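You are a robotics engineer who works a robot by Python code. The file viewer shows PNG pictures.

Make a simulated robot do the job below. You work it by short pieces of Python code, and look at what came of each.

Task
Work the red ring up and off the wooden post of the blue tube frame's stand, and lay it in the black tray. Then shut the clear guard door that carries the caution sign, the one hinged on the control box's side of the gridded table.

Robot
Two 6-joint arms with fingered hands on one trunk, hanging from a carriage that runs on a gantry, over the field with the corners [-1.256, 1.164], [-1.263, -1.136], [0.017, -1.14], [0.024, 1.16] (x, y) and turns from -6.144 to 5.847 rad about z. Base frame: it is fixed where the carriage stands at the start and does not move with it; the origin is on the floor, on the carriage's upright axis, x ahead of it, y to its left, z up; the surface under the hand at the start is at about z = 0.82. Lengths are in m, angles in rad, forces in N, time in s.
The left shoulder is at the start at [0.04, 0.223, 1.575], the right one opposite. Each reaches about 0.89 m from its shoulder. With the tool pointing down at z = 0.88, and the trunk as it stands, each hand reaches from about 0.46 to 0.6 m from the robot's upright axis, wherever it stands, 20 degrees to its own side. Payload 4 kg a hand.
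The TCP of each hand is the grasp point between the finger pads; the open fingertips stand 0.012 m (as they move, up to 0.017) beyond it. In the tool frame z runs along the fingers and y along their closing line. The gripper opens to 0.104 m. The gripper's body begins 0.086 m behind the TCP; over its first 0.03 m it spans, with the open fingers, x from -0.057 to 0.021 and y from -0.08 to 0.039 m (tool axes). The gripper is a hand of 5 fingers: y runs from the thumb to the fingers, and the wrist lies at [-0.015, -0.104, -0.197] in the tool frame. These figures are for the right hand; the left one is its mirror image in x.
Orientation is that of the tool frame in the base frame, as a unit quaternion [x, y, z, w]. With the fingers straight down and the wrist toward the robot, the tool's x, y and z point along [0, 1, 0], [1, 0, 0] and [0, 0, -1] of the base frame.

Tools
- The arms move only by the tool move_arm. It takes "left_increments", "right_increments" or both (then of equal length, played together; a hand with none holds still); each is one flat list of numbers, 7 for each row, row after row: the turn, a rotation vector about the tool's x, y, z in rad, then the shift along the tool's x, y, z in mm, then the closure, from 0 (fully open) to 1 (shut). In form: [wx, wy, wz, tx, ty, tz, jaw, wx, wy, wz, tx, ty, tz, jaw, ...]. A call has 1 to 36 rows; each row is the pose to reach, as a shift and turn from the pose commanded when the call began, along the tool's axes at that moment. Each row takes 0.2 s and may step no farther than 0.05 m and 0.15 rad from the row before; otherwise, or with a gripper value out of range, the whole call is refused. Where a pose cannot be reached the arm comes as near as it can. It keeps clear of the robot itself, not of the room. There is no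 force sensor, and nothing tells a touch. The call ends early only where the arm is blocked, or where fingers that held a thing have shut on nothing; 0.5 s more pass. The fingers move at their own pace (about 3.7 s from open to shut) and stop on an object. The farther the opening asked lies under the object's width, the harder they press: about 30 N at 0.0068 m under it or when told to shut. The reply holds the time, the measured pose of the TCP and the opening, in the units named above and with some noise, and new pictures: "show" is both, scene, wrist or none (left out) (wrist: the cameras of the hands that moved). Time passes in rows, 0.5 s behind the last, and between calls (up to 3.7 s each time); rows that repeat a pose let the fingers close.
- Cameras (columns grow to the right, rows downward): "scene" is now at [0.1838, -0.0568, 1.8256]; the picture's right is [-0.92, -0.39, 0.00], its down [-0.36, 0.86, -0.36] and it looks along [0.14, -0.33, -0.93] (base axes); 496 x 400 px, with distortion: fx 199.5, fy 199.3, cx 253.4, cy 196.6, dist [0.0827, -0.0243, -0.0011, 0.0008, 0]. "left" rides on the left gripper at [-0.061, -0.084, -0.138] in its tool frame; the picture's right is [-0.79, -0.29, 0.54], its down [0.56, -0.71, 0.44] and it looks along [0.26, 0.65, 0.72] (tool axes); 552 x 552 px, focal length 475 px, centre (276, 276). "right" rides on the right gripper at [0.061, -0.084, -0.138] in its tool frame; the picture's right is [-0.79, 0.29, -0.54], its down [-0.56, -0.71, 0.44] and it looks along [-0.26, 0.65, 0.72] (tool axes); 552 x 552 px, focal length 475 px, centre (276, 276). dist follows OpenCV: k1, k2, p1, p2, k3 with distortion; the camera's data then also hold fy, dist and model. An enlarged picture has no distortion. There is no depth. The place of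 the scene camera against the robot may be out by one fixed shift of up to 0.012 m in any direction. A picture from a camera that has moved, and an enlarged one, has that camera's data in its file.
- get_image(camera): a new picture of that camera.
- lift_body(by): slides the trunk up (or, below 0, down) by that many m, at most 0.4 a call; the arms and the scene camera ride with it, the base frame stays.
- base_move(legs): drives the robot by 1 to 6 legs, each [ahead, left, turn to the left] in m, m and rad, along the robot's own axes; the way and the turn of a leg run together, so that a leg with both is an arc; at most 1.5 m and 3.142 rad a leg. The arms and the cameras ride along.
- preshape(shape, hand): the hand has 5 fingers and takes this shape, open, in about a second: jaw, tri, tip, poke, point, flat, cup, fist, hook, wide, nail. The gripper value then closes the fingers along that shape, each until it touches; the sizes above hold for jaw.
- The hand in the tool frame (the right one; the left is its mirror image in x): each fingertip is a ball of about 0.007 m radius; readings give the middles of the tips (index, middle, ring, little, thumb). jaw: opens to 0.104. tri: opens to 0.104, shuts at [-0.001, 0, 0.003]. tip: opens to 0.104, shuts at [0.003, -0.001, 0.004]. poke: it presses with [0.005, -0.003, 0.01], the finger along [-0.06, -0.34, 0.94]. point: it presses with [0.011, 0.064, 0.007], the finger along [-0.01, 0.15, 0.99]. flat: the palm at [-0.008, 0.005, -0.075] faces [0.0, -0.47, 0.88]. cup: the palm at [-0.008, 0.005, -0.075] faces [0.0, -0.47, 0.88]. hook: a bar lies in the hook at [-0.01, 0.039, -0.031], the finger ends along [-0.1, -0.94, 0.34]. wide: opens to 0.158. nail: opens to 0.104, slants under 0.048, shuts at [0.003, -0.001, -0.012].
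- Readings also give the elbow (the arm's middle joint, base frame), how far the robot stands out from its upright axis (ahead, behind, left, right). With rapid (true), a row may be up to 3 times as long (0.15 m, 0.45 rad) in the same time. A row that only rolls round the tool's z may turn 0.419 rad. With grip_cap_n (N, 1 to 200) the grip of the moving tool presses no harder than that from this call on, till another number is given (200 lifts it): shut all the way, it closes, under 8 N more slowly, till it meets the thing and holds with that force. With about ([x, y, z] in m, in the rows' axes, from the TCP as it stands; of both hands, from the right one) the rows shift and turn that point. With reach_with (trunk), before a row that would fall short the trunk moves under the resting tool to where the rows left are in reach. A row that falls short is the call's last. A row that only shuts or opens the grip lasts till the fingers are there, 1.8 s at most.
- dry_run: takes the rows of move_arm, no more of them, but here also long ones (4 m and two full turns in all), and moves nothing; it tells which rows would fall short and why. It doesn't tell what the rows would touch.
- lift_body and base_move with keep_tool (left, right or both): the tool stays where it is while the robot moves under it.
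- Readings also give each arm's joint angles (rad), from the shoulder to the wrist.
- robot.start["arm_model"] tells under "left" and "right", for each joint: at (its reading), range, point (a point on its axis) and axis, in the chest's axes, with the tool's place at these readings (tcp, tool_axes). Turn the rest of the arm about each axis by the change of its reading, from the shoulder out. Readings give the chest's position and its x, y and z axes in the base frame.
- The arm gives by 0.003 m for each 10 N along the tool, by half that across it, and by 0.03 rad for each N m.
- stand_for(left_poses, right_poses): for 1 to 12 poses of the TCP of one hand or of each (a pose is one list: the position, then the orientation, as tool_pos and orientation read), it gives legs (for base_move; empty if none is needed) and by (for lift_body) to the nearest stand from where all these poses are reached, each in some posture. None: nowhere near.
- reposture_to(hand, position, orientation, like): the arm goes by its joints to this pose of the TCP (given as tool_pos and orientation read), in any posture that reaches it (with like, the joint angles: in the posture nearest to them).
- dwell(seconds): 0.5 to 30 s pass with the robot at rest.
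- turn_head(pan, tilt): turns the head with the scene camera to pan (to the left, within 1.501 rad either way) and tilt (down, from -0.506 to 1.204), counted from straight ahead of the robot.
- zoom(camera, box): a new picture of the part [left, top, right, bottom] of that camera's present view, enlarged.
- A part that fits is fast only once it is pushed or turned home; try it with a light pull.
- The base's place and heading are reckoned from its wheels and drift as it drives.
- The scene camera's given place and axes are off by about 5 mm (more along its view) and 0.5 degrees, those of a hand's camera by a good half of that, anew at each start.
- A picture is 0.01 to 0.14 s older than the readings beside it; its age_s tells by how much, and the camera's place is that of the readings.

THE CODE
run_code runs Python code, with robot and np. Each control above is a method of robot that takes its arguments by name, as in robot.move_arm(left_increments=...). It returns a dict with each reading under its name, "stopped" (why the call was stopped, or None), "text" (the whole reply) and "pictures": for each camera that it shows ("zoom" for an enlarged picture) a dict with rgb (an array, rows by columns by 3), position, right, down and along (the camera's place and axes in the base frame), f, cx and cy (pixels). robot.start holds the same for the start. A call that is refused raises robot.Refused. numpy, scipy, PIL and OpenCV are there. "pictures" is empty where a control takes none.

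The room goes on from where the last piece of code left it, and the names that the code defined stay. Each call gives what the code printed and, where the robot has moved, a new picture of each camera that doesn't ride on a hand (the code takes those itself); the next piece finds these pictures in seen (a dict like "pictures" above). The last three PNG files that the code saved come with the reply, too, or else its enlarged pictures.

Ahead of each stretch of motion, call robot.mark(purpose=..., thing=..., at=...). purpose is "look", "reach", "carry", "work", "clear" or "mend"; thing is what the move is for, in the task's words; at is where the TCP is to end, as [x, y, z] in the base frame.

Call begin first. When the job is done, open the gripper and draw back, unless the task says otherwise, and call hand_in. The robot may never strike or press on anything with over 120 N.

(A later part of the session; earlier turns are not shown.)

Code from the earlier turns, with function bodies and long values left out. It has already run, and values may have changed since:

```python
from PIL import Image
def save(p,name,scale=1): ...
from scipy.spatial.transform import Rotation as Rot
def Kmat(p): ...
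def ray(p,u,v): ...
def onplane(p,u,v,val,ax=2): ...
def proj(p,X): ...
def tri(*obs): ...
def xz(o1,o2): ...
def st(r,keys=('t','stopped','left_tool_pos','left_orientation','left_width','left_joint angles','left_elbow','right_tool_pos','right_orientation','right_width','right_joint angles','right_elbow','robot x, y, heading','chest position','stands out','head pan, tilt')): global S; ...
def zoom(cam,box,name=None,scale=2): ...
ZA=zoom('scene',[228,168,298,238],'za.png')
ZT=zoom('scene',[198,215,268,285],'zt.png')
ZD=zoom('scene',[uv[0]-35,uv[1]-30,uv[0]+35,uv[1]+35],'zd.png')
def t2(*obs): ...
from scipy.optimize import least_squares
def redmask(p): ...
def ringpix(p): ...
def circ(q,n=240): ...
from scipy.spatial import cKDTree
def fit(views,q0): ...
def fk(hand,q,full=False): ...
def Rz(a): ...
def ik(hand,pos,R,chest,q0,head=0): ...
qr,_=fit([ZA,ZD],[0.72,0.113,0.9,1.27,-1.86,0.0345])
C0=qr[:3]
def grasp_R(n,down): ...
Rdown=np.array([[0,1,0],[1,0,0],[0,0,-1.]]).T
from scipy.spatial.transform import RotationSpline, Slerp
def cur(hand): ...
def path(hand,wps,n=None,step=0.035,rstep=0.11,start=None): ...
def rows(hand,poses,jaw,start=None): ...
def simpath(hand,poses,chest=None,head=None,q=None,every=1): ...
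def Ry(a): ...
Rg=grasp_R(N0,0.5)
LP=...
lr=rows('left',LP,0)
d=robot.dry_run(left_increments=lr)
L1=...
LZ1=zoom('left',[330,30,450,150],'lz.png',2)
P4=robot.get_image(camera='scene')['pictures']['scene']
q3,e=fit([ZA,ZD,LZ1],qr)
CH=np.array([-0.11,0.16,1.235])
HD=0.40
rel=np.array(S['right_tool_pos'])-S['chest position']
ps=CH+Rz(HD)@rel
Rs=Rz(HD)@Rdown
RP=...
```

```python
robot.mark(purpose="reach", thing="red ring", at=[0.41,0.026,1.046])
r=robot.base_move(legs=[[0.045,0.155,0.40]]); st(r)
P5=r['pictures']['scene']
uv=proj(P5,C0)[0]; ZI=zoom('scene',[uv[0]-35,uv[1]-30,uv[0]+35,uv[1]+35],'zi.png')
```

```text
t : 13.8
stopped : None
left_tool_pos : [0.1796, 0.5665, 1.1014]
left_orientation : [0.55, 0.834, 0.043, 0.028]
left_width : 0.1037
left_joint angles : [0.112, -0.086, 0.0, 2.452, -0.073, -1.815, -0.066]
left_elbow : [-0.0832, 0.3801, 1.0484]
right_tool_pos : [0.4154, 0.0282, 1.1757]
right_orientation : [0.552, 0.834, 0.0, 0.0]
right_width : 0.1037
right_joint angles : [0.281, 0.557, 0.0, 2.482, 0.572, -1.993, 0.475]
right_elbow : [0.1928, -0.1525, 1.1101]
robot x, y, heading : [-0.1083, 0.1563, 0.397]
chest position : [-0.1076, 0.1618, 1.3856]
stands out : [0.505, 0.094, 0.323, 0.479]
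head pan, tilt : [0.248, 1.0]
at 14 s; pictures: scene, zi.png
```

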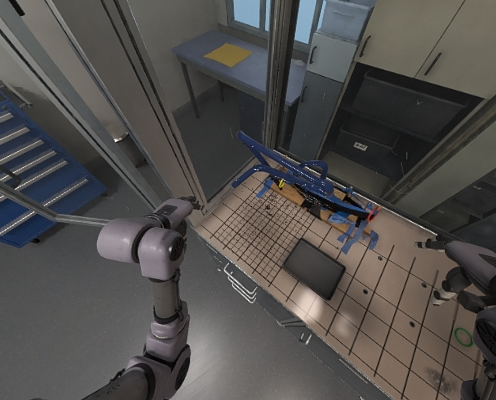

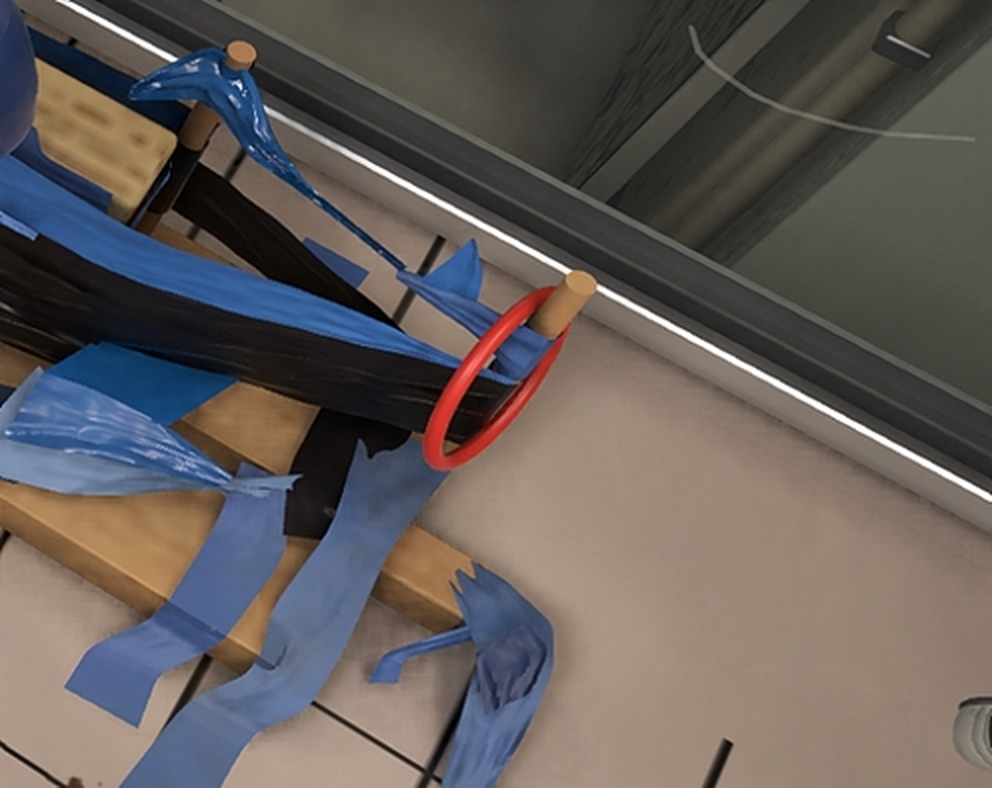

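```python
R1=robot.get_image(camera='right')['pictures']['right']
r=robot.lift_body(by=-0.13); 
r=robot.preshape(shape='tri',hand='right'); st(r); print(r['right_fingertips'])
R2=robot.get_image(camera='right')['pictures']['right']; save(R2,'right.png',1.5)
P6=robot.get_image(camera='scene')['pictures']['scene']
uv=proj(P6,C0)[0]; ZJ=zoom('scene',[uv[0]-35,uv[1]-30,uv[0]+35,uv[1]+35],'zj.png')
for vs in ([ZA,ZD,ZI],[ZA,ZD,ZI,ZJ],[ZI,ZJ]):
    q3,e=fit(vs,qr); print(q3,circ(q3)[1],e)
print('post top',t2((ZA,503,241),(ZD,501.5,286),(ZI,581,283)))
```

```text
t : 16.8
stopped : None
left_tool_pos : [0.1798, 0.5667, 0.9713]
left_orientation : [0.55, 0.834, 0.044, 0.027]
left_width : 0.1037
left_joint angles : [0.113, -0.086, 0.0, 2.452, -0.075, -1.817, -0.068]
left_elbow : [-0.0798, 0.3827, 0.9184]
right_tool_pos : [0.4159, 0.0293, 1.0448]
right_orientation : [0.552, 0.834, -0.001, 0.0]
right_width : 0.104
right_joint angles : [0.283, 0.557, 0.0, 2.484, 0.572, -1.993, 0.476]
right_elbow : [0.1907, -0.1532, 0.9837]
robot x, y, heading : [-0.1083, 0.1567, 0.399]
chest position : [-0.1066, 0.1609, 1.2553]
stands out : [0.505, 0.094, 0.323, 0.479]
head pan, tilt : [0.248, 1.0]
[[0.0108, 0.0593, 0.0021], [-0.0107, 0.0594, 0.0043], [-0.0263, -0.0065, -0.0513], [-0.0421, -0.0094, -0.0567], [0.0001, -0.0591, 0.0026]]
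[ 0.7236  0.1142  0.8942  1.2719 -1.871   0.035 ] [-0.2826 -0.9129  0.2944] 2.339534475600626
[ 0.7227  0.114   0.8951  1.2738 -1.8726  0.0352] [-0.2842 -0.913   0.2927] 2.6326181652170875
[ 0.7137  0.1162  0.9048  1.2826 -1.8706  0.0358] [-0.2832 -0.916   0.2842] 2.834491545569697
post top (array([0.731 , 0.1165, 0.9475]), [0.0003, 0.0011, 0.0014])
at 17 s; pictures: scene, right.png, zj.png
```

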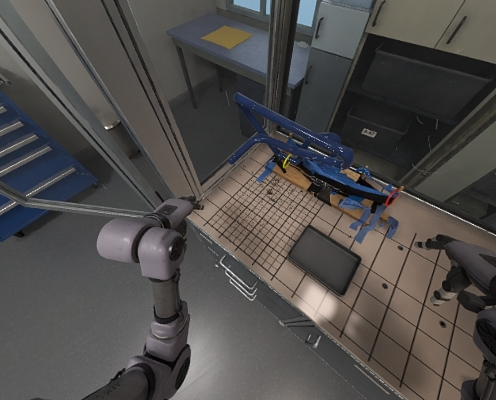

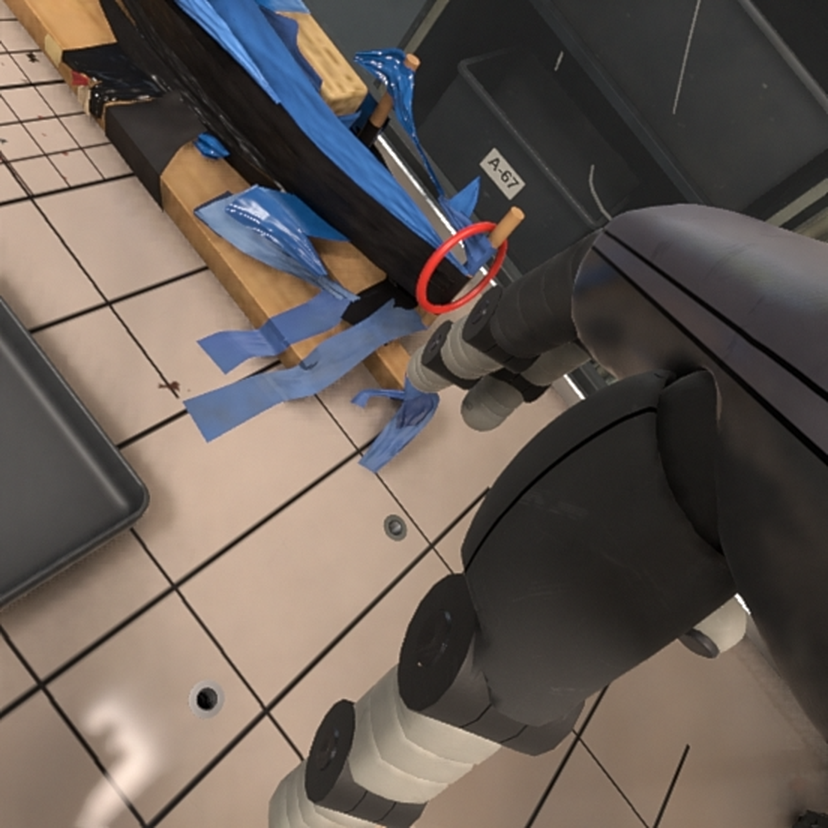

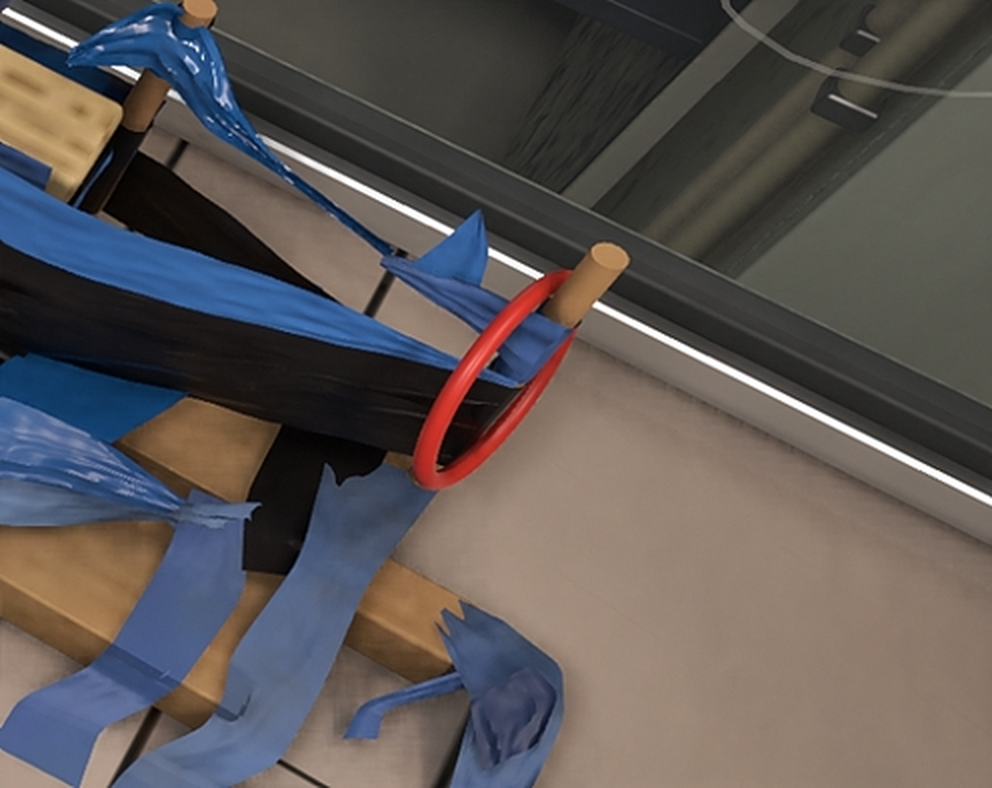

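```python
RZ2=zoom('right',[255,120,365,230])
q4,e=fit([ZA,ZD,ZI,ZJ],qr); C0=np.array([0.719,0.114,0.899]); N0=circ(q4)[1]
q5,e=fit([RZ2],q4); 
def fitR(views,q0,Rr=0.035):
    pix=[ringpix(p)[::3] for p in views]
    def res(q):
        C,_=circ(np.r_[q,Rr],3000); return np.concatenate([cKDTree(proj(p,C)).query(px)[0]*np.linalg.norm(q0[:3]-p['position'])/p['f']*1000/np.sqrt(len(px)) for p,px in zip(views,pix)])
    s=least_squares(res,q0[:5],x_scale=[.01,.01,.01,.3,.3],diff_step=1e-4); return np.r_[s.x,Rr],np.sqrt(np.sum(s.fun**2)/len(views))
print(fitR([RZ2],q4),fitR([LZ1],q4))
Rg=grasp_R(N0,0.45)
pre=C0-0.07*Rg[:,2]
p0,Rc=cur('right')
Rm=Slerp([0,1],Rot.from_matrix([Rc,Rg]))(0.6).as_matrix()
RP=path('right',[([0.58,0.022,1.0],Rm),(pre,Rg)])
simpath('right',RP,every=3)
rr=rows('right',RP,0); d=robot.dry_run(right_increments=rr); print(d['text'])
if d['text'].startswith('every row'):
    robot.mark(purpose="reach", thing="red ring", at=[float(x) for x in pre])
    r=robot.move_arm(right_increments=rr); st(r)
    R3=robot.get_image(camera='right')['pictures']['right']; save(R3,'right.png',1.5)
    uv=proj(P6,C0)[0]; ZK=zoom('scene',[uv[0]-40,uv[1]-40,uv[0]+70,uv[1]+50],'zk.png')
```

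```text
(array([ 0.711 ,  0.117 ,  0.8984,  1.2667, -1.8454,  0.035 ]), np.float64(1.7396922898430651)) (array([ 0.702 ,  0.1138,  0.9049,  1.2763, -1.8637,  0.035 ]), np.float64(1.9710622115484429))
0 [0.423 0.028 1.044] [ 0.27  0.6   2.46  0.6  -1.93  0.52] 0.0 elb [ 0.19 -0.17  0.99] wr [ 0.33 -0.03  1.24]
3 [0.483 0.023 1.033] [ 0.15  0.88  2.29  0.78 -1.42  0.82] 0.0 elb [ 0.18 -0.25  1.04] wr [ 0.38 -0.07  1.21]
6 [0.551 0.022 1.011] [ 0.16  0.83  2.04  0.8  -1.13  0.89] 0.0 elb [ 0.18 -0.24  1.03] wr [ 0.44 -0.1   1.16]
9 [0.623 0.028 0.98 ] [ 0.26  0.67  1.74  0.82 -0.9   0.89] 0.0 elb [ 0.19 -0.19  1.  ] wr [ 0.49 -0.11  1.09]
12 [0.691 0.05  0.936] [ 0.42  0.49  1.37  0.89 -0.67  0.81] 0.0 elb [ 0.22 -0.12  0.99] wr [ 0.54 -0.09  1.01]
13 [0.7   0.054 0.929] [ 0.45  0.47  1.31  0.91 -0.64  0.79] 0.0 elb [ 0.23 -0.11  0.99] wr [ 0.55 -0.09  1.  ]
right 14 rows, max step [0.031 0.107]
every row is in reach
right fingertips at the last pose, as now bent (base frame): [[0.758, 0.043, 0.939], [0.756, 0.035, 0.92], [0.676, 0.0, 0.93], [0.67, -0.01, 0.918], [0.644, 0.073, 0.93]]
t : 20.4
stopped : None
left_tool_pos : [0.1798, 0.5668, 0.9712]
left_orientation : [0.55, 0.834, 0.044, 0.027]
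left_width : 0.1037
left_joint angles : [0.113, -0.086, 0.0, 2.452, -0.075, -1.815, -0.066]
left_elbow : [-0.0798, 0.3827, 0.9184]
right_tool_pos : [0.7004, 0.0539, 0.9301]
right_orientation : [0.683, 0.502, 0.427, -0.316]
right_width : 0.104
right_joint angles : [0.449, 0.48, 0.0, 1.309, 0.913, -0.641, 0.794]
right_elbow : [0.2271, -0.1134, 0.9941]
robot x, y, heading : [-0.1083, 0.1567, 0.399]
chest position : [-0.1066, 0.161, 1.2553]
stands out : [0.761, 0.094, 0.323, 0.539]
head pan, tilt : [0.248, 1.0]
at 20 s; pictures: scene, right.png, zk.png
```

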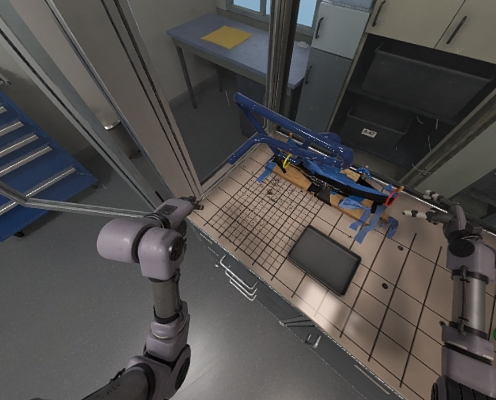

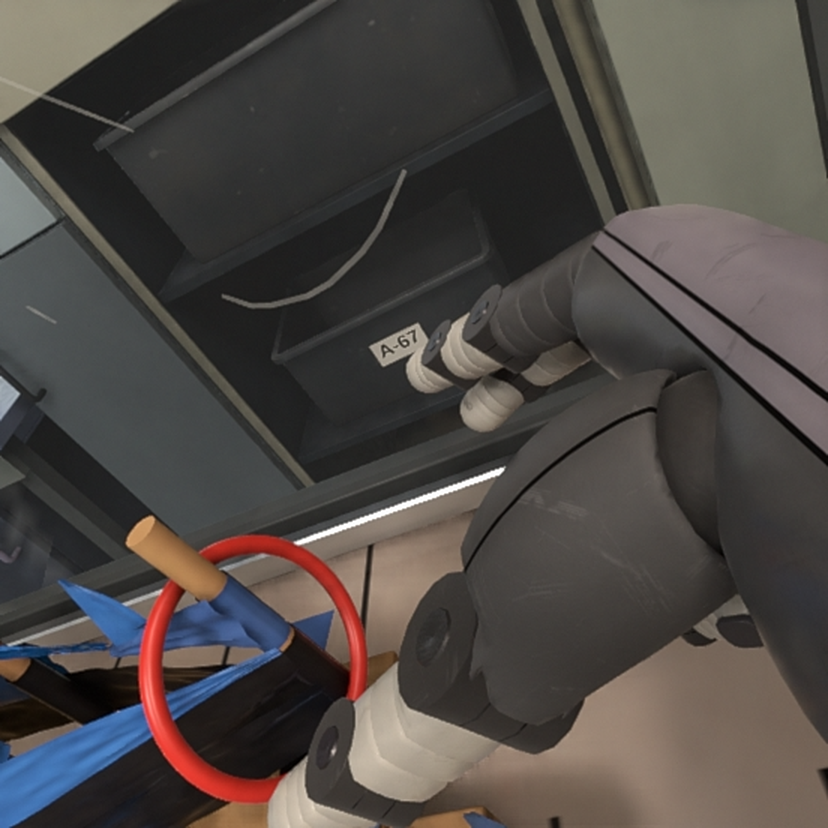

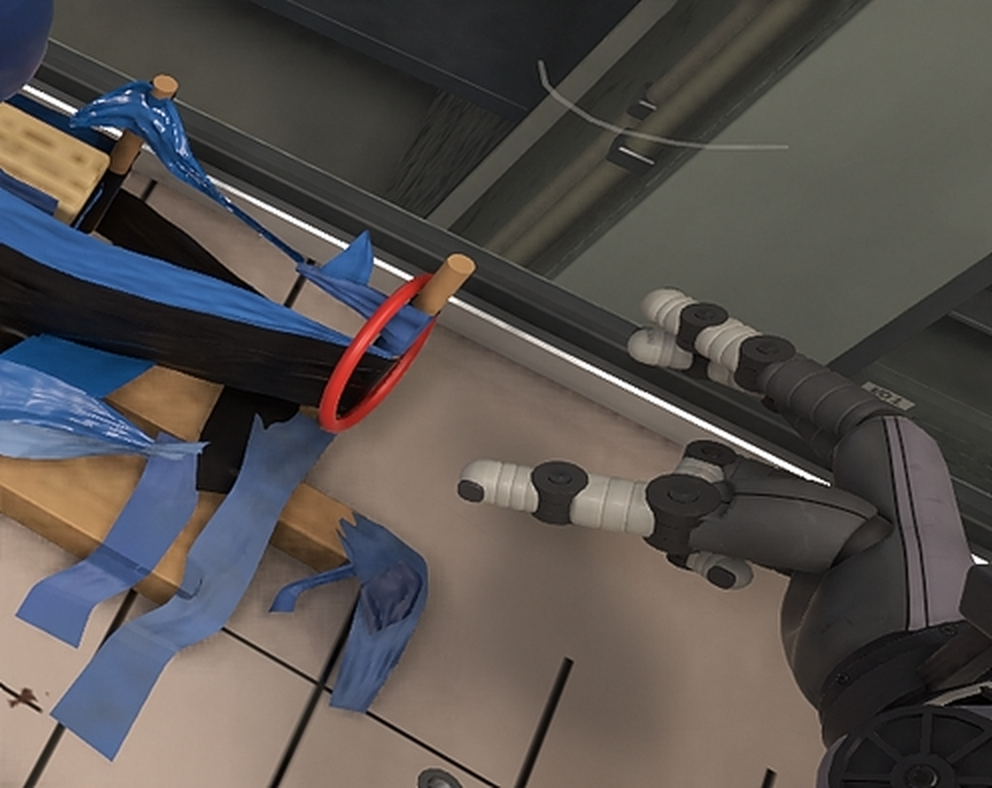

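```python
from PIL import ImageDraw
def fitF(views,q0,Rr=None):
    pix=[ringpix(p)[::2] for p in views]
    def res(q):
        qq=q if Rr is None else np.r_[q,Rr]
        C,_=circ(qq,720); out=[]
        for p,px in zip(views,pix):
            D=np.outer((px[:,0]-p['cx'])/p['f'],p['right'])+np.outer((px[:,1]-p['cy'])/p['f'],p['down'])+p['along']; D/=np.linalg.norm(D,axis=1)[:,None]
            V=C-p['position']; L=np.linalg.norm(V,axis=1); dd,ii=cKDTree(V/L[:,None]).query(D)
            out.append(dd*L[ii]*1000/np.sqrt(len(px))*np.linalg.norm(q0[:3]-p['position'])/L.mean())
        return np.concatenate(out)
    s=least_squares(res,q0 if Rr is None else q0[:5],diff_step=1e-4,x_scale='jac'); return (s.x if Rr is None else np.r_[s.x,Rr]),round(float(np.sqrt(np.sum(s.fun**2)/len(views))),3)
for nm,vs,Rr in [('R3',[R3],.035),('R3',[R3],.036),('R3+RZ2',[R3,RZ2],None),('R3+ZJ',[R3,ZJ],None),('all',[R3,RZ2,ZJ,ZI],None),('R3+L',[R3,LZ1],None)]:
    qq,e=fitF(vs,q4,Rr); print(nm,qq,circ(qq)[1],e)
p,Rc=cur('right'); tips=np.array(S['right_fingertips'])@Rc.T+p
def overlay(pic,pts,name,scale=2,rad=None):
    im=Image.fromarray(pic['rgb'].astype('uint8')); im=im.resize((int(im.width*scale),int(im.height*scale)),Image.LANCZOS); dr=ImageDraw.Draw(im)
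    for X,uv in zip(np.atleast_2d(pts),proj(pic,pts)):
        u,v=(uv+0.5)*scale; r_=2 if rad is None else rad*pic['f']*scale/((X-pic['position'])@pic['along'])
        if r_>0: dr.ellipse([u-r_,v-r_,u+r_,v+r_],outline=(0,255,0))
    im.save(name)
overlay(R3,tips,'o1.png',1.5,0.007); overlay(ZK,tips,'o2.png',2,0.007)
print('post top',tri((R3,141/1.5,532/1.5),(R2,519/1.5,212/1.5)),tri((R3,141/1.5,532/1.5),(ZK,230.5,131)))
```

```text
R3 [ 0.7098  0.119   0.9004  1.2716 -1.8582  0.035 ] [-0.2709 -0.9164  0.2948] 1.728
R3 [ 0.7132  0.1228  0.8963  1.2718 -1.8578  0.036 ] [-0.2705 -0.9165  0.2946] 1.728
R3+RZ2 [ 0.7077  0.1166  0.9021  1.2724 -1.8412  0.0348] [-0.2553 -0.9211  0.2939] 1.756
R3+ZJ [ 0.7083  0.1169  0.9033  1.2588 -1.8467  0.0344] [-0.2593 -0.9157  0.307 ] 1.799
all [ 0.7087  0.1169  0.9023  1.2658 -1.8404  0.035 ] [-0.254  -0.9194  0.3003] 1.895
R3+L [ 0.7051  0.1138  0.905   1.2749 -1.8731  0.034 ] [-0.2848 -0.9132  0.2916] 1.836
post top (array([0.7148, 0.1188, 0.9566]), [0.0004, 0.0004]) (array([0.717 , 0.1193, 0.958 ]), [0.0021, 0.0021])
at 20 s; pictures: o1.png, o2.png
```

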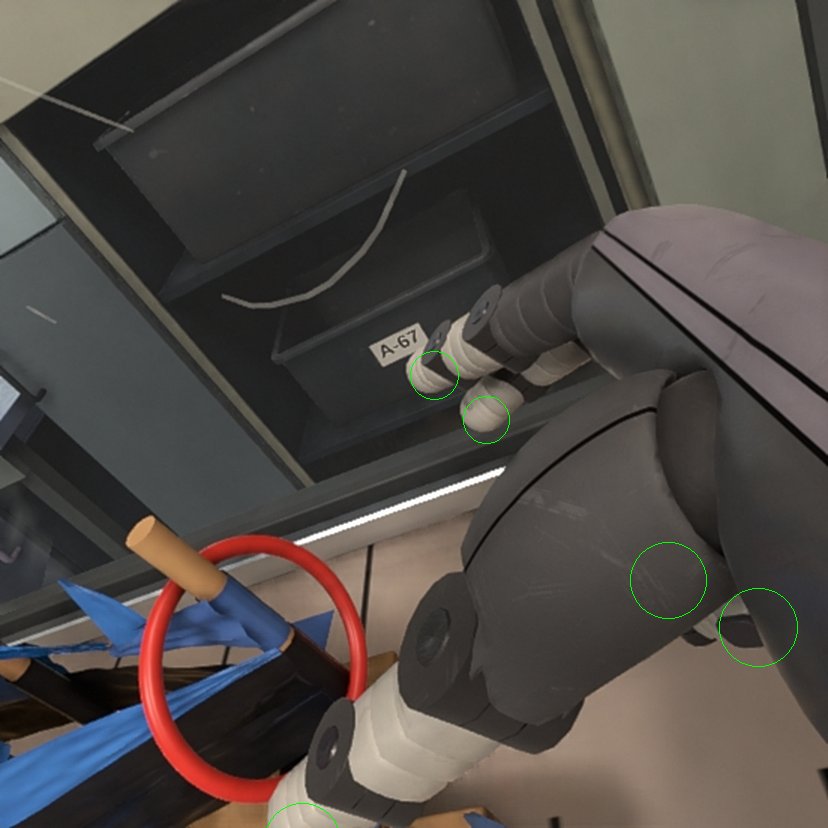

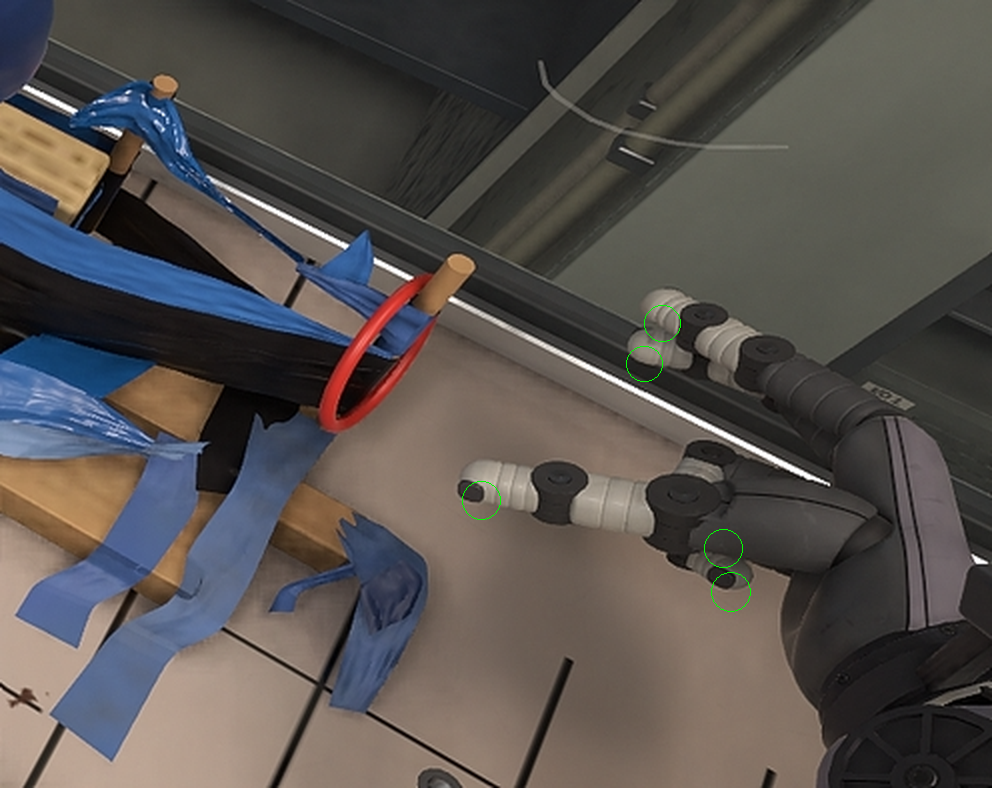

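```python
def shifted(p,dr,dd):
    q=dict(p); q['position']=np.array(p['position'])+dr*np.array(p['right'])+dd*np.array(p['down']); return q
RT=zoom('right',[255,195,365,305]); overlay(shifted(RT,0.0003,0.0027),tips,'o1.png',2,0.007)
overlay(shifted(ZK,0.0,0.007),tips,'o2.png',2,0.007)
R3c=shifted(R3,0.0003,0.0027); RZ2c=shifted(RZ2,0.0003,0.0035); ZJc=shifted(ZJ,0,0.007)
for nm,vs,Rr in [('R3',[R3c],.035),('R3+RZ2',[R3c,RZ2c],None),('R3+ZJ',[R3c,ZJc],None),('all',[R3c,RZ2c,ZJc],None)]:
    qq,e=fitF(vs,q4,Rr); print(nm,qq,circ(qq)[1],e, Rc.T@(qq[:3]-p))
```

```text
R3 [ 0.7081  0.1196  0.8985  1.2723 -1.8573  0.035 ] [-0.2701 -0.9168  0.2941] 1.722 [-0.0001 -0.0121  0.0724]
R3+RZ2 [ 0.7023  0.1131  0.904   1.2693 -1.8465  0.034 ] [-0.2599 -0.9188  0.2969] 1.857 [ 0.0014 -0.0157  0.0628]
R3+ZJ [ 0.703   0.1139  0.9047  1.261  -1.8704  0.0334] [-0.2811 -0.9099  0.3049] 1.672 [ 0.0024 -0.0152  0.0634]
all [ 0.703   0.1136  0.9035  1.2624 -1.8561  0.034 ] [-0.2682 -0.9143  0.3035] 1.811 [ 0.0012 -0.0152  0.0636]
at 20 s; pictures: o1.png, o2.png
```

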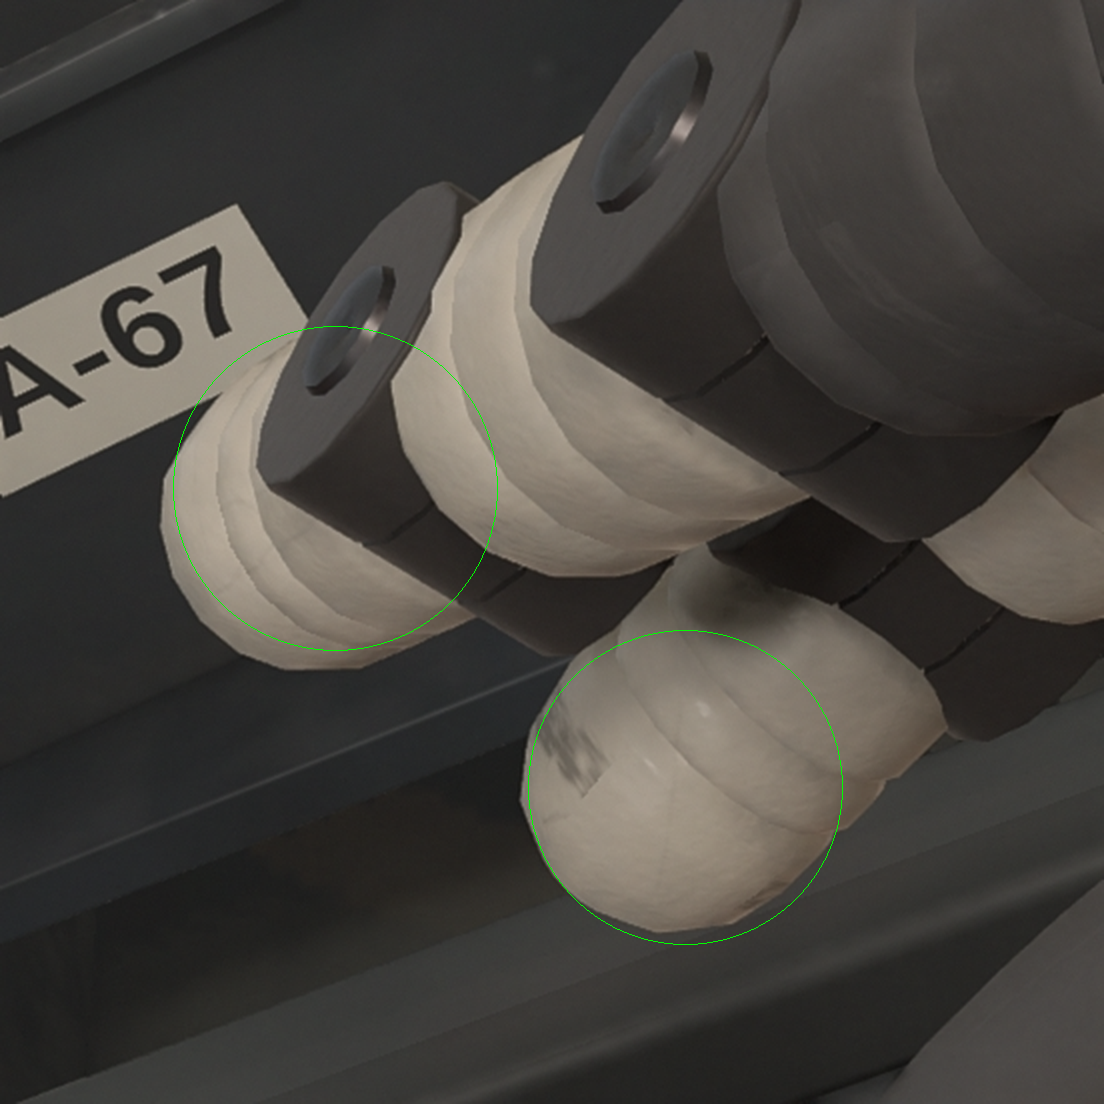

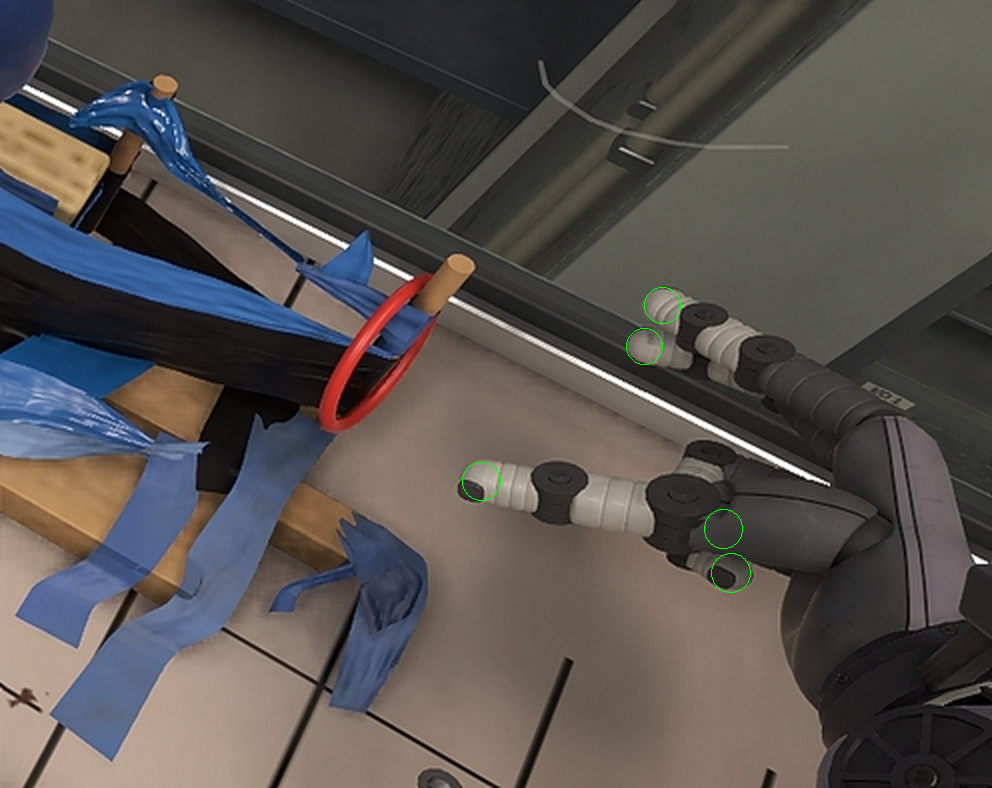

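```python
sh=np.array([2.0,-14.8,65.5]); 
fr=[0.10,0.32,0.58,0.80,0.94,1.0]; fl=[0.2,0.6,0.9,1,1,1]
rr=[]
for a,b in zip(fr,fl): rr+=[0,0,0,sh[0]*b,sh[1]*b,sh[2]*a,0.10*a]
robot.mark(purpose="reach", thing="red ring", at=[float(x) for x in p+Rc@sh/1000])
r=robot.move_arm(right_increments=[float(x) for x in rr],grip_cap_n=10); st(r); print(r['right_fingertips'])
p,Rc=cur('right'); tips=np.array(S['right_fingertips'])@Rc.T+p
R4=robot.get_image(camera='right')['pictures']['right']; save(R4,'right.png',1.5)
uv=proj(P6,C0)[0]; ZL=zoom('scene',[uv[0]-30,uv[1]-25,uv[0]+40,uv[1]+30],'zk.png')
R4c=shifted(R4,0.0003,0.0024); R3c=shifted(R3,0.0003,0.0026)
for nm,vs,Rr in [('R4',[R4c],.034),('R3+R4',[R3c,R4c],None),('R4+ZJ',[R4c,ZJc],None)]:
    qq,e=fitF(vs,np.r_[.703,.1136,.9035,1.265,-1.86,.034],Rr); print(nm,qq,circ(qq)[1],e, Rc.T@(qq[:3]-p))
```

```text
t : 22.1
stopped : None
left_tool_pos : [0.1798, 0.5668, 0.9711]
left_orientation : [0.55, 0.834, 0.044, 0.027]
left_width : 0.1037
left_joint angles : [0.113, -0.086, 0.0, 2.452, -0.075, -1.815, -0.068]
left_elbow : [-0.0798, 0.3827, 0.9184]
right_tool_pos : [0.7036, 0.1165, 0.904]
right_orientation : [0.683, 0.502, 0.427, -0.316]
right_width : 0.0956
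right_joint angles : [0.508, 0.326, 0.0, 1.208, 0.784, -0.592, 0.764]
right_elbow : [0.2302, -0.0562, 0.9836]
robot x, y, heading : [-0.1083, 0.1567, 0.399]
chest position : [-0.1067, 0.161, 1.2553]
stands out : [0.783, 0.094, 0.323, 0.483]
head pan, tilt : [0.248, 1.0]
[[0.0106, 0.0499, 0.006], [-0.0095, 0.0534, 0.004], [-0.0263, -0.0081, -0.0564], [-0.0429, -0.0099, -0.0615], [0.0002, -0.055, 0.0034]]
R4 [ 0.7055  0.1158  0.9032  1.2754 -1.8517  0.034 ] [-0.2652 -0.9192  0.2912] 1.554 [-0.0008  0.002   0.0003]
R3+R4 [ 0.7041  0.1149  0.9039  1.268  -1.8441  0.0339] [-0.2576 -0.9191  0.2982] 1.588 [-0.0007  0.0009 -0.0012]
R4+ZJ [ 0.7029  0.1141  0.9051  1.2589 -1.863   0.0335] [-0.2742 -0.9114  0.3068] 1.585 [-0.0001  0.0001 -0.0027]
at 22 s; pictures: scene, right.png, zk.png
```

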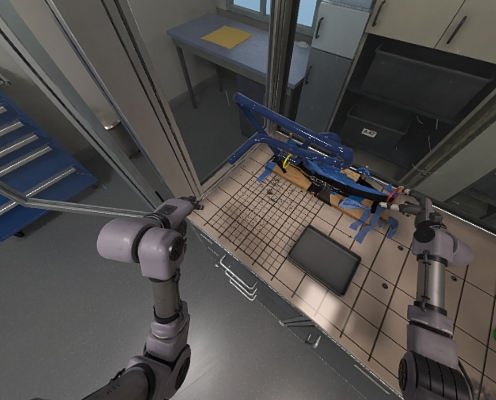

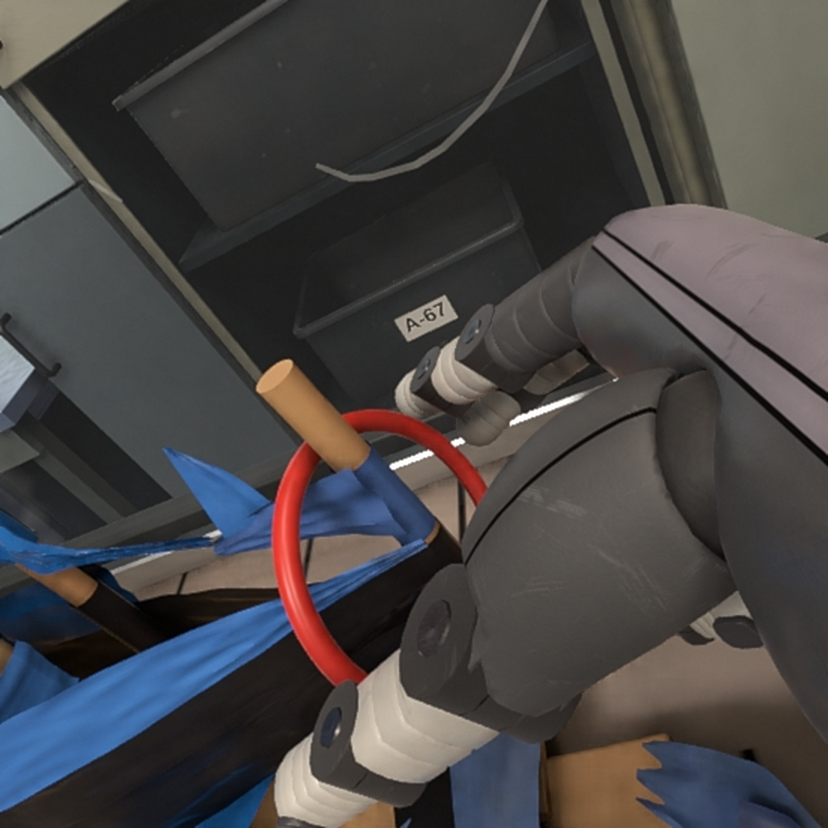

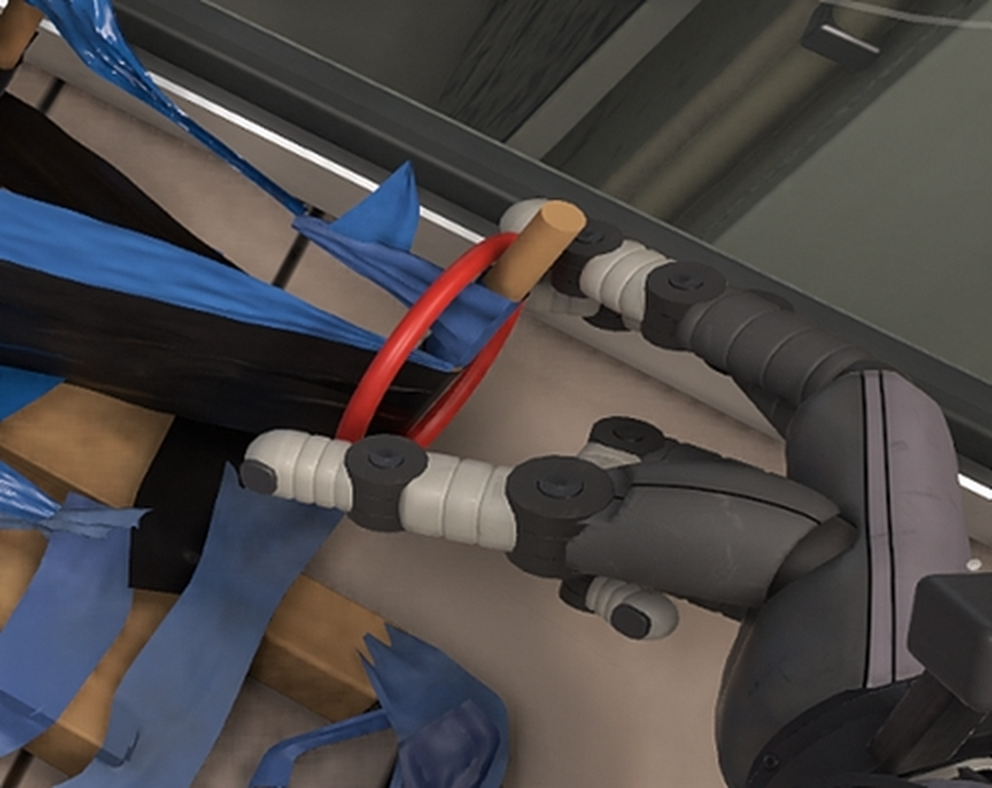

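```python
robot.mark(purpose="reach", thing="red ring", at=[float(x) for x in p])
r=robot.move_arm(right_increments=[0,0,0,0,0,0,0.45],grip_cap_n=7); st(r); print(r['right_fingertips'])
p,Rc=cur('right'); tips=np.array(S['right_fingertips'])@Rc.T+p
r=robot.get_image(camera='right'); R5=r['pictures']['right']; save(R5,'right.png',1.5); print(r.get('right_width'),r.get('right_fingertips'))
ZL=zoom('scene',[uv[0]-30,uv[1]-25,uv[0]+40,uv[1]+30],'zk.png')
qq,e=fitF([shifted(R5,0.0003,0.0024)],np.r_[.703,.1136,.9035,1.265,-1.86,.034],.0337); print(qq,circ(qq)[1],e, Rc.T@(qq[:3]-p))
```

```text
t : 23.8
stopped : None
left_tool_pos : [0.1799, 0.5667, 0.9712]
left_orientation : [0.55, 0.834, 0.044, 0.027]
left_width : 0.1037
left_joint angles : [0.113, -0.086, 0.0, 2.452, -0.075, -1.815, -0.066]
left_elbow : [-0.0798, 0.3827, 0.9184]
right_tool_pos : [0.7036, 0.1163, 0.9041]
right_orientation : [0.683, 0.502, 0.426, -0.316]
right_width : 0.0621
right_joint angles : [0.508, 0.326, 0.0, 1.208, 0.784, -0.592, 0.764]
right_elbow : [0.2302, -0.0562, 0.9836]
robot x, y, heading : [-0.1083, 0.1567, 0.399]
chest position : [-0.1066, 0.1609, 1.2553]
stands out : [0.775, 0.094, 0.323, 0.484]
head pan, tilt : [0.248, 1.0]
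[[0.0093, 0.0402, 0.0042], [-0.0098, 0.035, 0.0031], [-0.0253, -0.0073, -0.0609], [-0.0418, -0.0102, -0.0672], [-0.0005, -0.0367, 0.0031]]
None None
[ 0.709   0.1091  0.907   1.0813 -1.9768  0.0337] [-0.3486 -0.8108  0.4701] 1.601 [ 0.0003  0.0072 -0.006 ]
at 24 s; pictures: scene, right.png, zk.png
```

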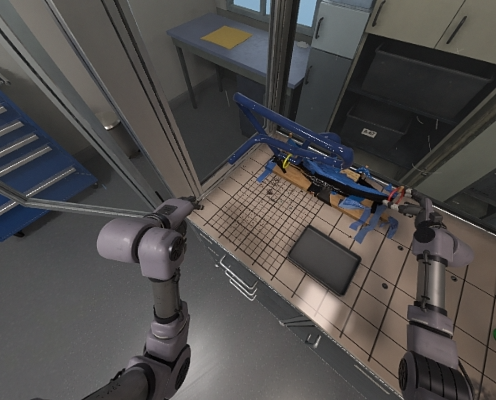

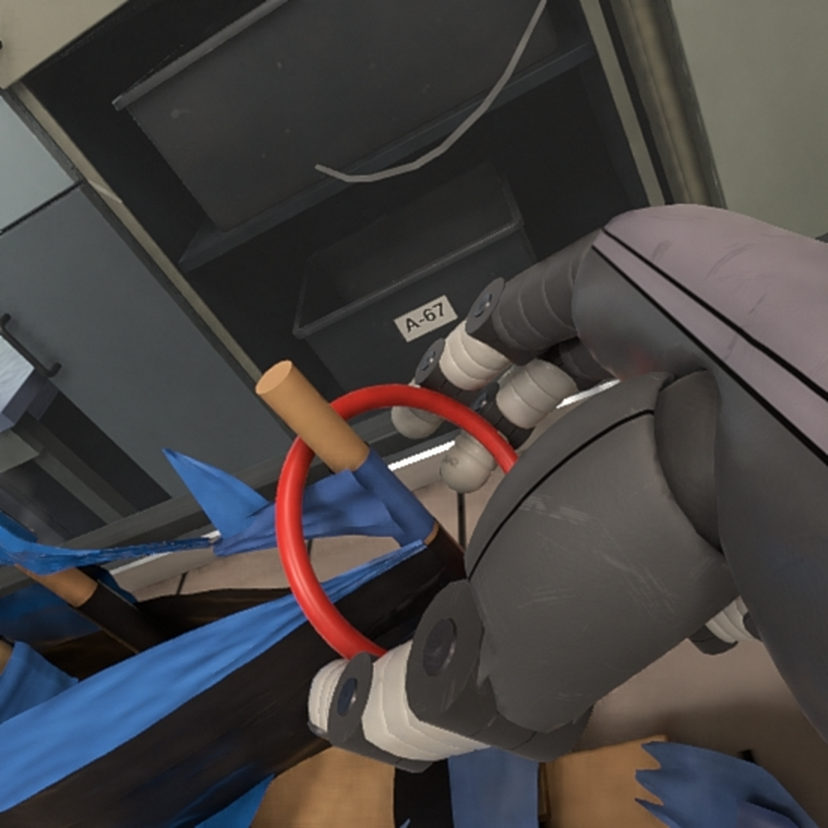

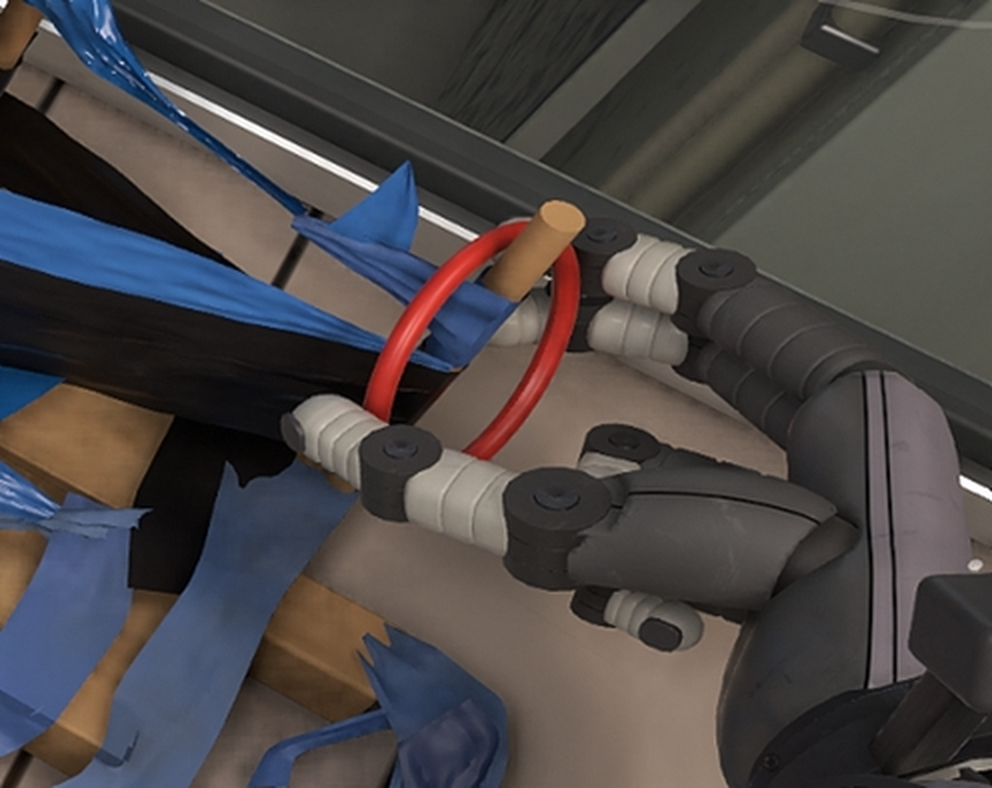

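```python
R5=robot.get_image(camera='right')['pictures']['right']; R5c=shifted(R5,0.0003,0.0024)
ZL=zoom('scene',[uv[0]-30,uv[1]-25,uv[0]+40,uv[1]+30]); ZLc=shifted(ZL,0,0.007)
PT,e=tri((R5c,275/1.5,376/1.5),(ZLc,281.3,108.3),(R3c,141/1.5,532/1.5)); print('top',PT,e)
print('mid',tri((R5c,349/1.5,455/1.5),(ZLc,254,145),(R3c,208/1.5,583/1.5)))
qq,e=fitF([R5c,ZLc],qq); print(qq,circ(qq)[1],e, Rc.T@(qq[:3]-p),Rc.T@circ(qq)[1])
cl=Rc.T@(qq[:3]-p); nl=Rc.T@circ(qq)[1]
AX=np.array([0.02,0.09,1]);AX/=np.linalg.norm(AX)
def ringpose(c,dn): R_=Rc@Rot.from_rotvec([0,-dn,0]).as_matrix(); return (np.array(c)-R_@cl,R_)
wp=[ringpose(PT-0.03*AX,0.12),ringpose(PT+0.005*AX,0.28),ringpose(PT+0.05*AX,0.42)]
RP=path('right',wp,step=0.014,rstep=0.07)
for p_,R_ in RP:
    n_=R_@nl; C,_=circ(np.r_[p_+R_@cl,np.arccos(n_[2]),np.arctan2(n_[1],n_[0]),qq[5]])
    post=PT-np.outer(np.linspace(0,.1,101),AX)
    tp=np.array(S['right_fingertips'])@R_.T+p_
    print(p_,R_[:,2],'gap',round(cKDTree(post).query(C)[0].min()-0.008,4),'tips',np.round(cKDTree(post).query(tp)[0]-0.012,3))
simpath('right',RP,every=3)
```

```text
top [0.7101 0.1159 0.9578] [0.0002, 0.0002, 0.0004]
mid (array([0.7086, 0.113 , 0.9335]), [0.0003, 0.0011, 0.0008])
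[ 0.7067  0.1079  0.9095  1.0661 -1.9921  0.0328] [-0.358  -0.7988  0.4836] 1.597 [ 0.0017  0.0054 -0.0087] [ 0.0546 -0.1073 -0.9927]
[0.7043 0.1174 0.9069] [ 0.2617  0.85   -0.4571] gap 0.0027 tips [0.024 0.017 0.051 0.064 0.032]
[0.7055 0.1194 0.9136] [ 0.2549  0.8286 -0.4985] gap 0.006 tips [0.025 0.017 0.049 0.062 0.031]
[0.7063 0.1211 0.9237] [ 0.2451  0.7979 -0.5507] gap 0.0089 tips [0.026 0.018 0.048 0.062 0.031]
[0.7064 0.122  0.9357] [ 0.2343  0.7637 -0.6015] gap 0.0105 tips [0.026 0.018 0.048 0.062 0.031]
[0.7065 0.1226 0.9487] [ 0.2233  0.7287 -0.6475] gap 0.0122 tips [0.026 0.018 0.048 0.062 0.031]
[0.7067 0.1234 0.9613] [ 0.2134  0.6973 -0.6842] gap 0.0135 tips [0.027 0.017 0.051 0.064 0.031]
[0.7068 0.1242 0.9737] [ 0.2041  0.6679 -0.7157] gap 0.0145 tips [0.031 0.018 0.057 0.068 0.033]
[0.707  0.1251 0.9862] [ 0.1956  0.6407 -0.7425] gap 0.0189 tips [0.038 0.023 0.066 0.074 0.039]
[0.7071 0.1258 0.9955] [ 0.1899  0.6226 -0.7592] gap 0.0254 tips [0.044 0.029 0.073 0.08  0.044]
[0.7072 0.1261 0.9998] [ 0.1875  0.6149 -0.766 ] gap 0.0289 tips [0.047 0.032 0.077 0.083 0.047]
0 [0.704 0.117 0.907] [ 0.52  0.31  1.22  0.73 -0.62  0.79] 0.0 elb [ 0.23 -0.05  0.99] wr [ 0.55 -0.03  0.98]
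3 [0.706 0.122 0.936] [ 0.58  0.28  1.28  0.49 -0.82  0.89] 0.0 elb [ 0.24 -0.04  0.99] wr [ 0.56 -0.01  1.04]
6 [0.707 0.124 0.974] [ 0.66  0.25  1.33  0.33 -1.04  0.9 ] 0.0 elb [ 0.26 -0.02  1.01] wr [0.56 0.01 1.1 ]
9 [0.707 0.126 1.   ] [ 0.72  0.23  1.34  0.25 -1.16  0.89] 0.0 elb [ 0.27 -0.01  1.02] wr [0.57 0.02 1.14]
at 24 s; pictures: 064_zoom.png
```

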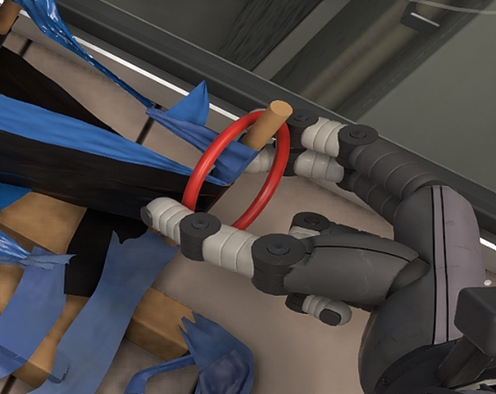

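```python
rr=rows('right',RP,0.55); d=robot.dry_run(right_increments=rr); print(d['text'])
if d['text'].startswith('every row'):
    robot.mark(purpose="work", thing="red ring", at=[float(x) for x in RP[-1][0]])
    r=robot.move_arm(right_increments=rr); st(r); print(r['right_fingertips'])
    p,Rc=cur('right')
    R6=robot.get_image(camera='right')['pictures']['right']; save(R6,'right.png',1.5)
    uv=proj(P6,p)[0]; ZM=zoom('scene',[uv[0]-45,uv[1]-30,uv[0]+45,uv[1]+45],'zk.png')
    n_=Rc@nl; qq,e=fitF([shifted(R6,0.0003,0.0024),shifted(ZM,0,0.007)],np.r_[p+Rc@cl,np.arccos(n_[2]),np.arctan2(n_[1],n_[0]),0.033]); print(qq,e, Rc.T@(qq[:3]-p),Rc.T@circ(qq)[1])
```

```text
right 10 rows, max step [0.013 0.062]
every row is in reach
right fingertips at the last pose, as now bent (base frame): [[0.749, 0.121, 1.003], [0.738, 0.109, 0.991], [0.682, 0.07, 1.03], [0.675, 0.056, 1.024], [0.672, 0.137, 0.998]]
t : 26.2
stopped : None
left_tool_pos : [0.1799, 0.5667, 0.9711]
left_orientation : [0.55, 0.834, 0.044, 0.027]
left_width : 0.1037
left_joint angles : [0.113, -0.086, 0.0, 2.452, -0.075, -1.815, -0.068]
left_elbow : [-0.0798, 0.3827, 0.9184]
right_tool_pos : [0.7074, 0.1249, 1.0007]
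right_orientation : [0.756, 0.556, 0.278, -0.204]
right_width : 0.0575
right_joint angles : [0.716, 0.243, 0.0, 1.349, 0.265, -1.155, 0.89]
right_elbow : [0.2704, -0.0094, 1.023]
robot x, y, heading : [-0.1083, 0.1567, 0.399]
chest position : [-0.1066, 0.1609, 1.2553]
stands out : [0.782, 0.094, 0.323, 0.447]
head pan, tilt : [0.248, 1.0]
[[0.0092, 0.0394, 0.0032], [-0.0101, 0.0329, 0.0042], [-0.0264, -0.0043, -0.0646], [-0.0431, -0.0081, -0.0698], [0.0001, -0.0354, 0.003]]
[ 0.7116  0.1167  1.0054  0.6417 -2.0241  0.034 ] 1.596 [-0.002   0.0064 -0.0079] [ 0.0677 -0.0892 -0.9937]
at 26 s; pictures: scene, right.png, zk.png
```

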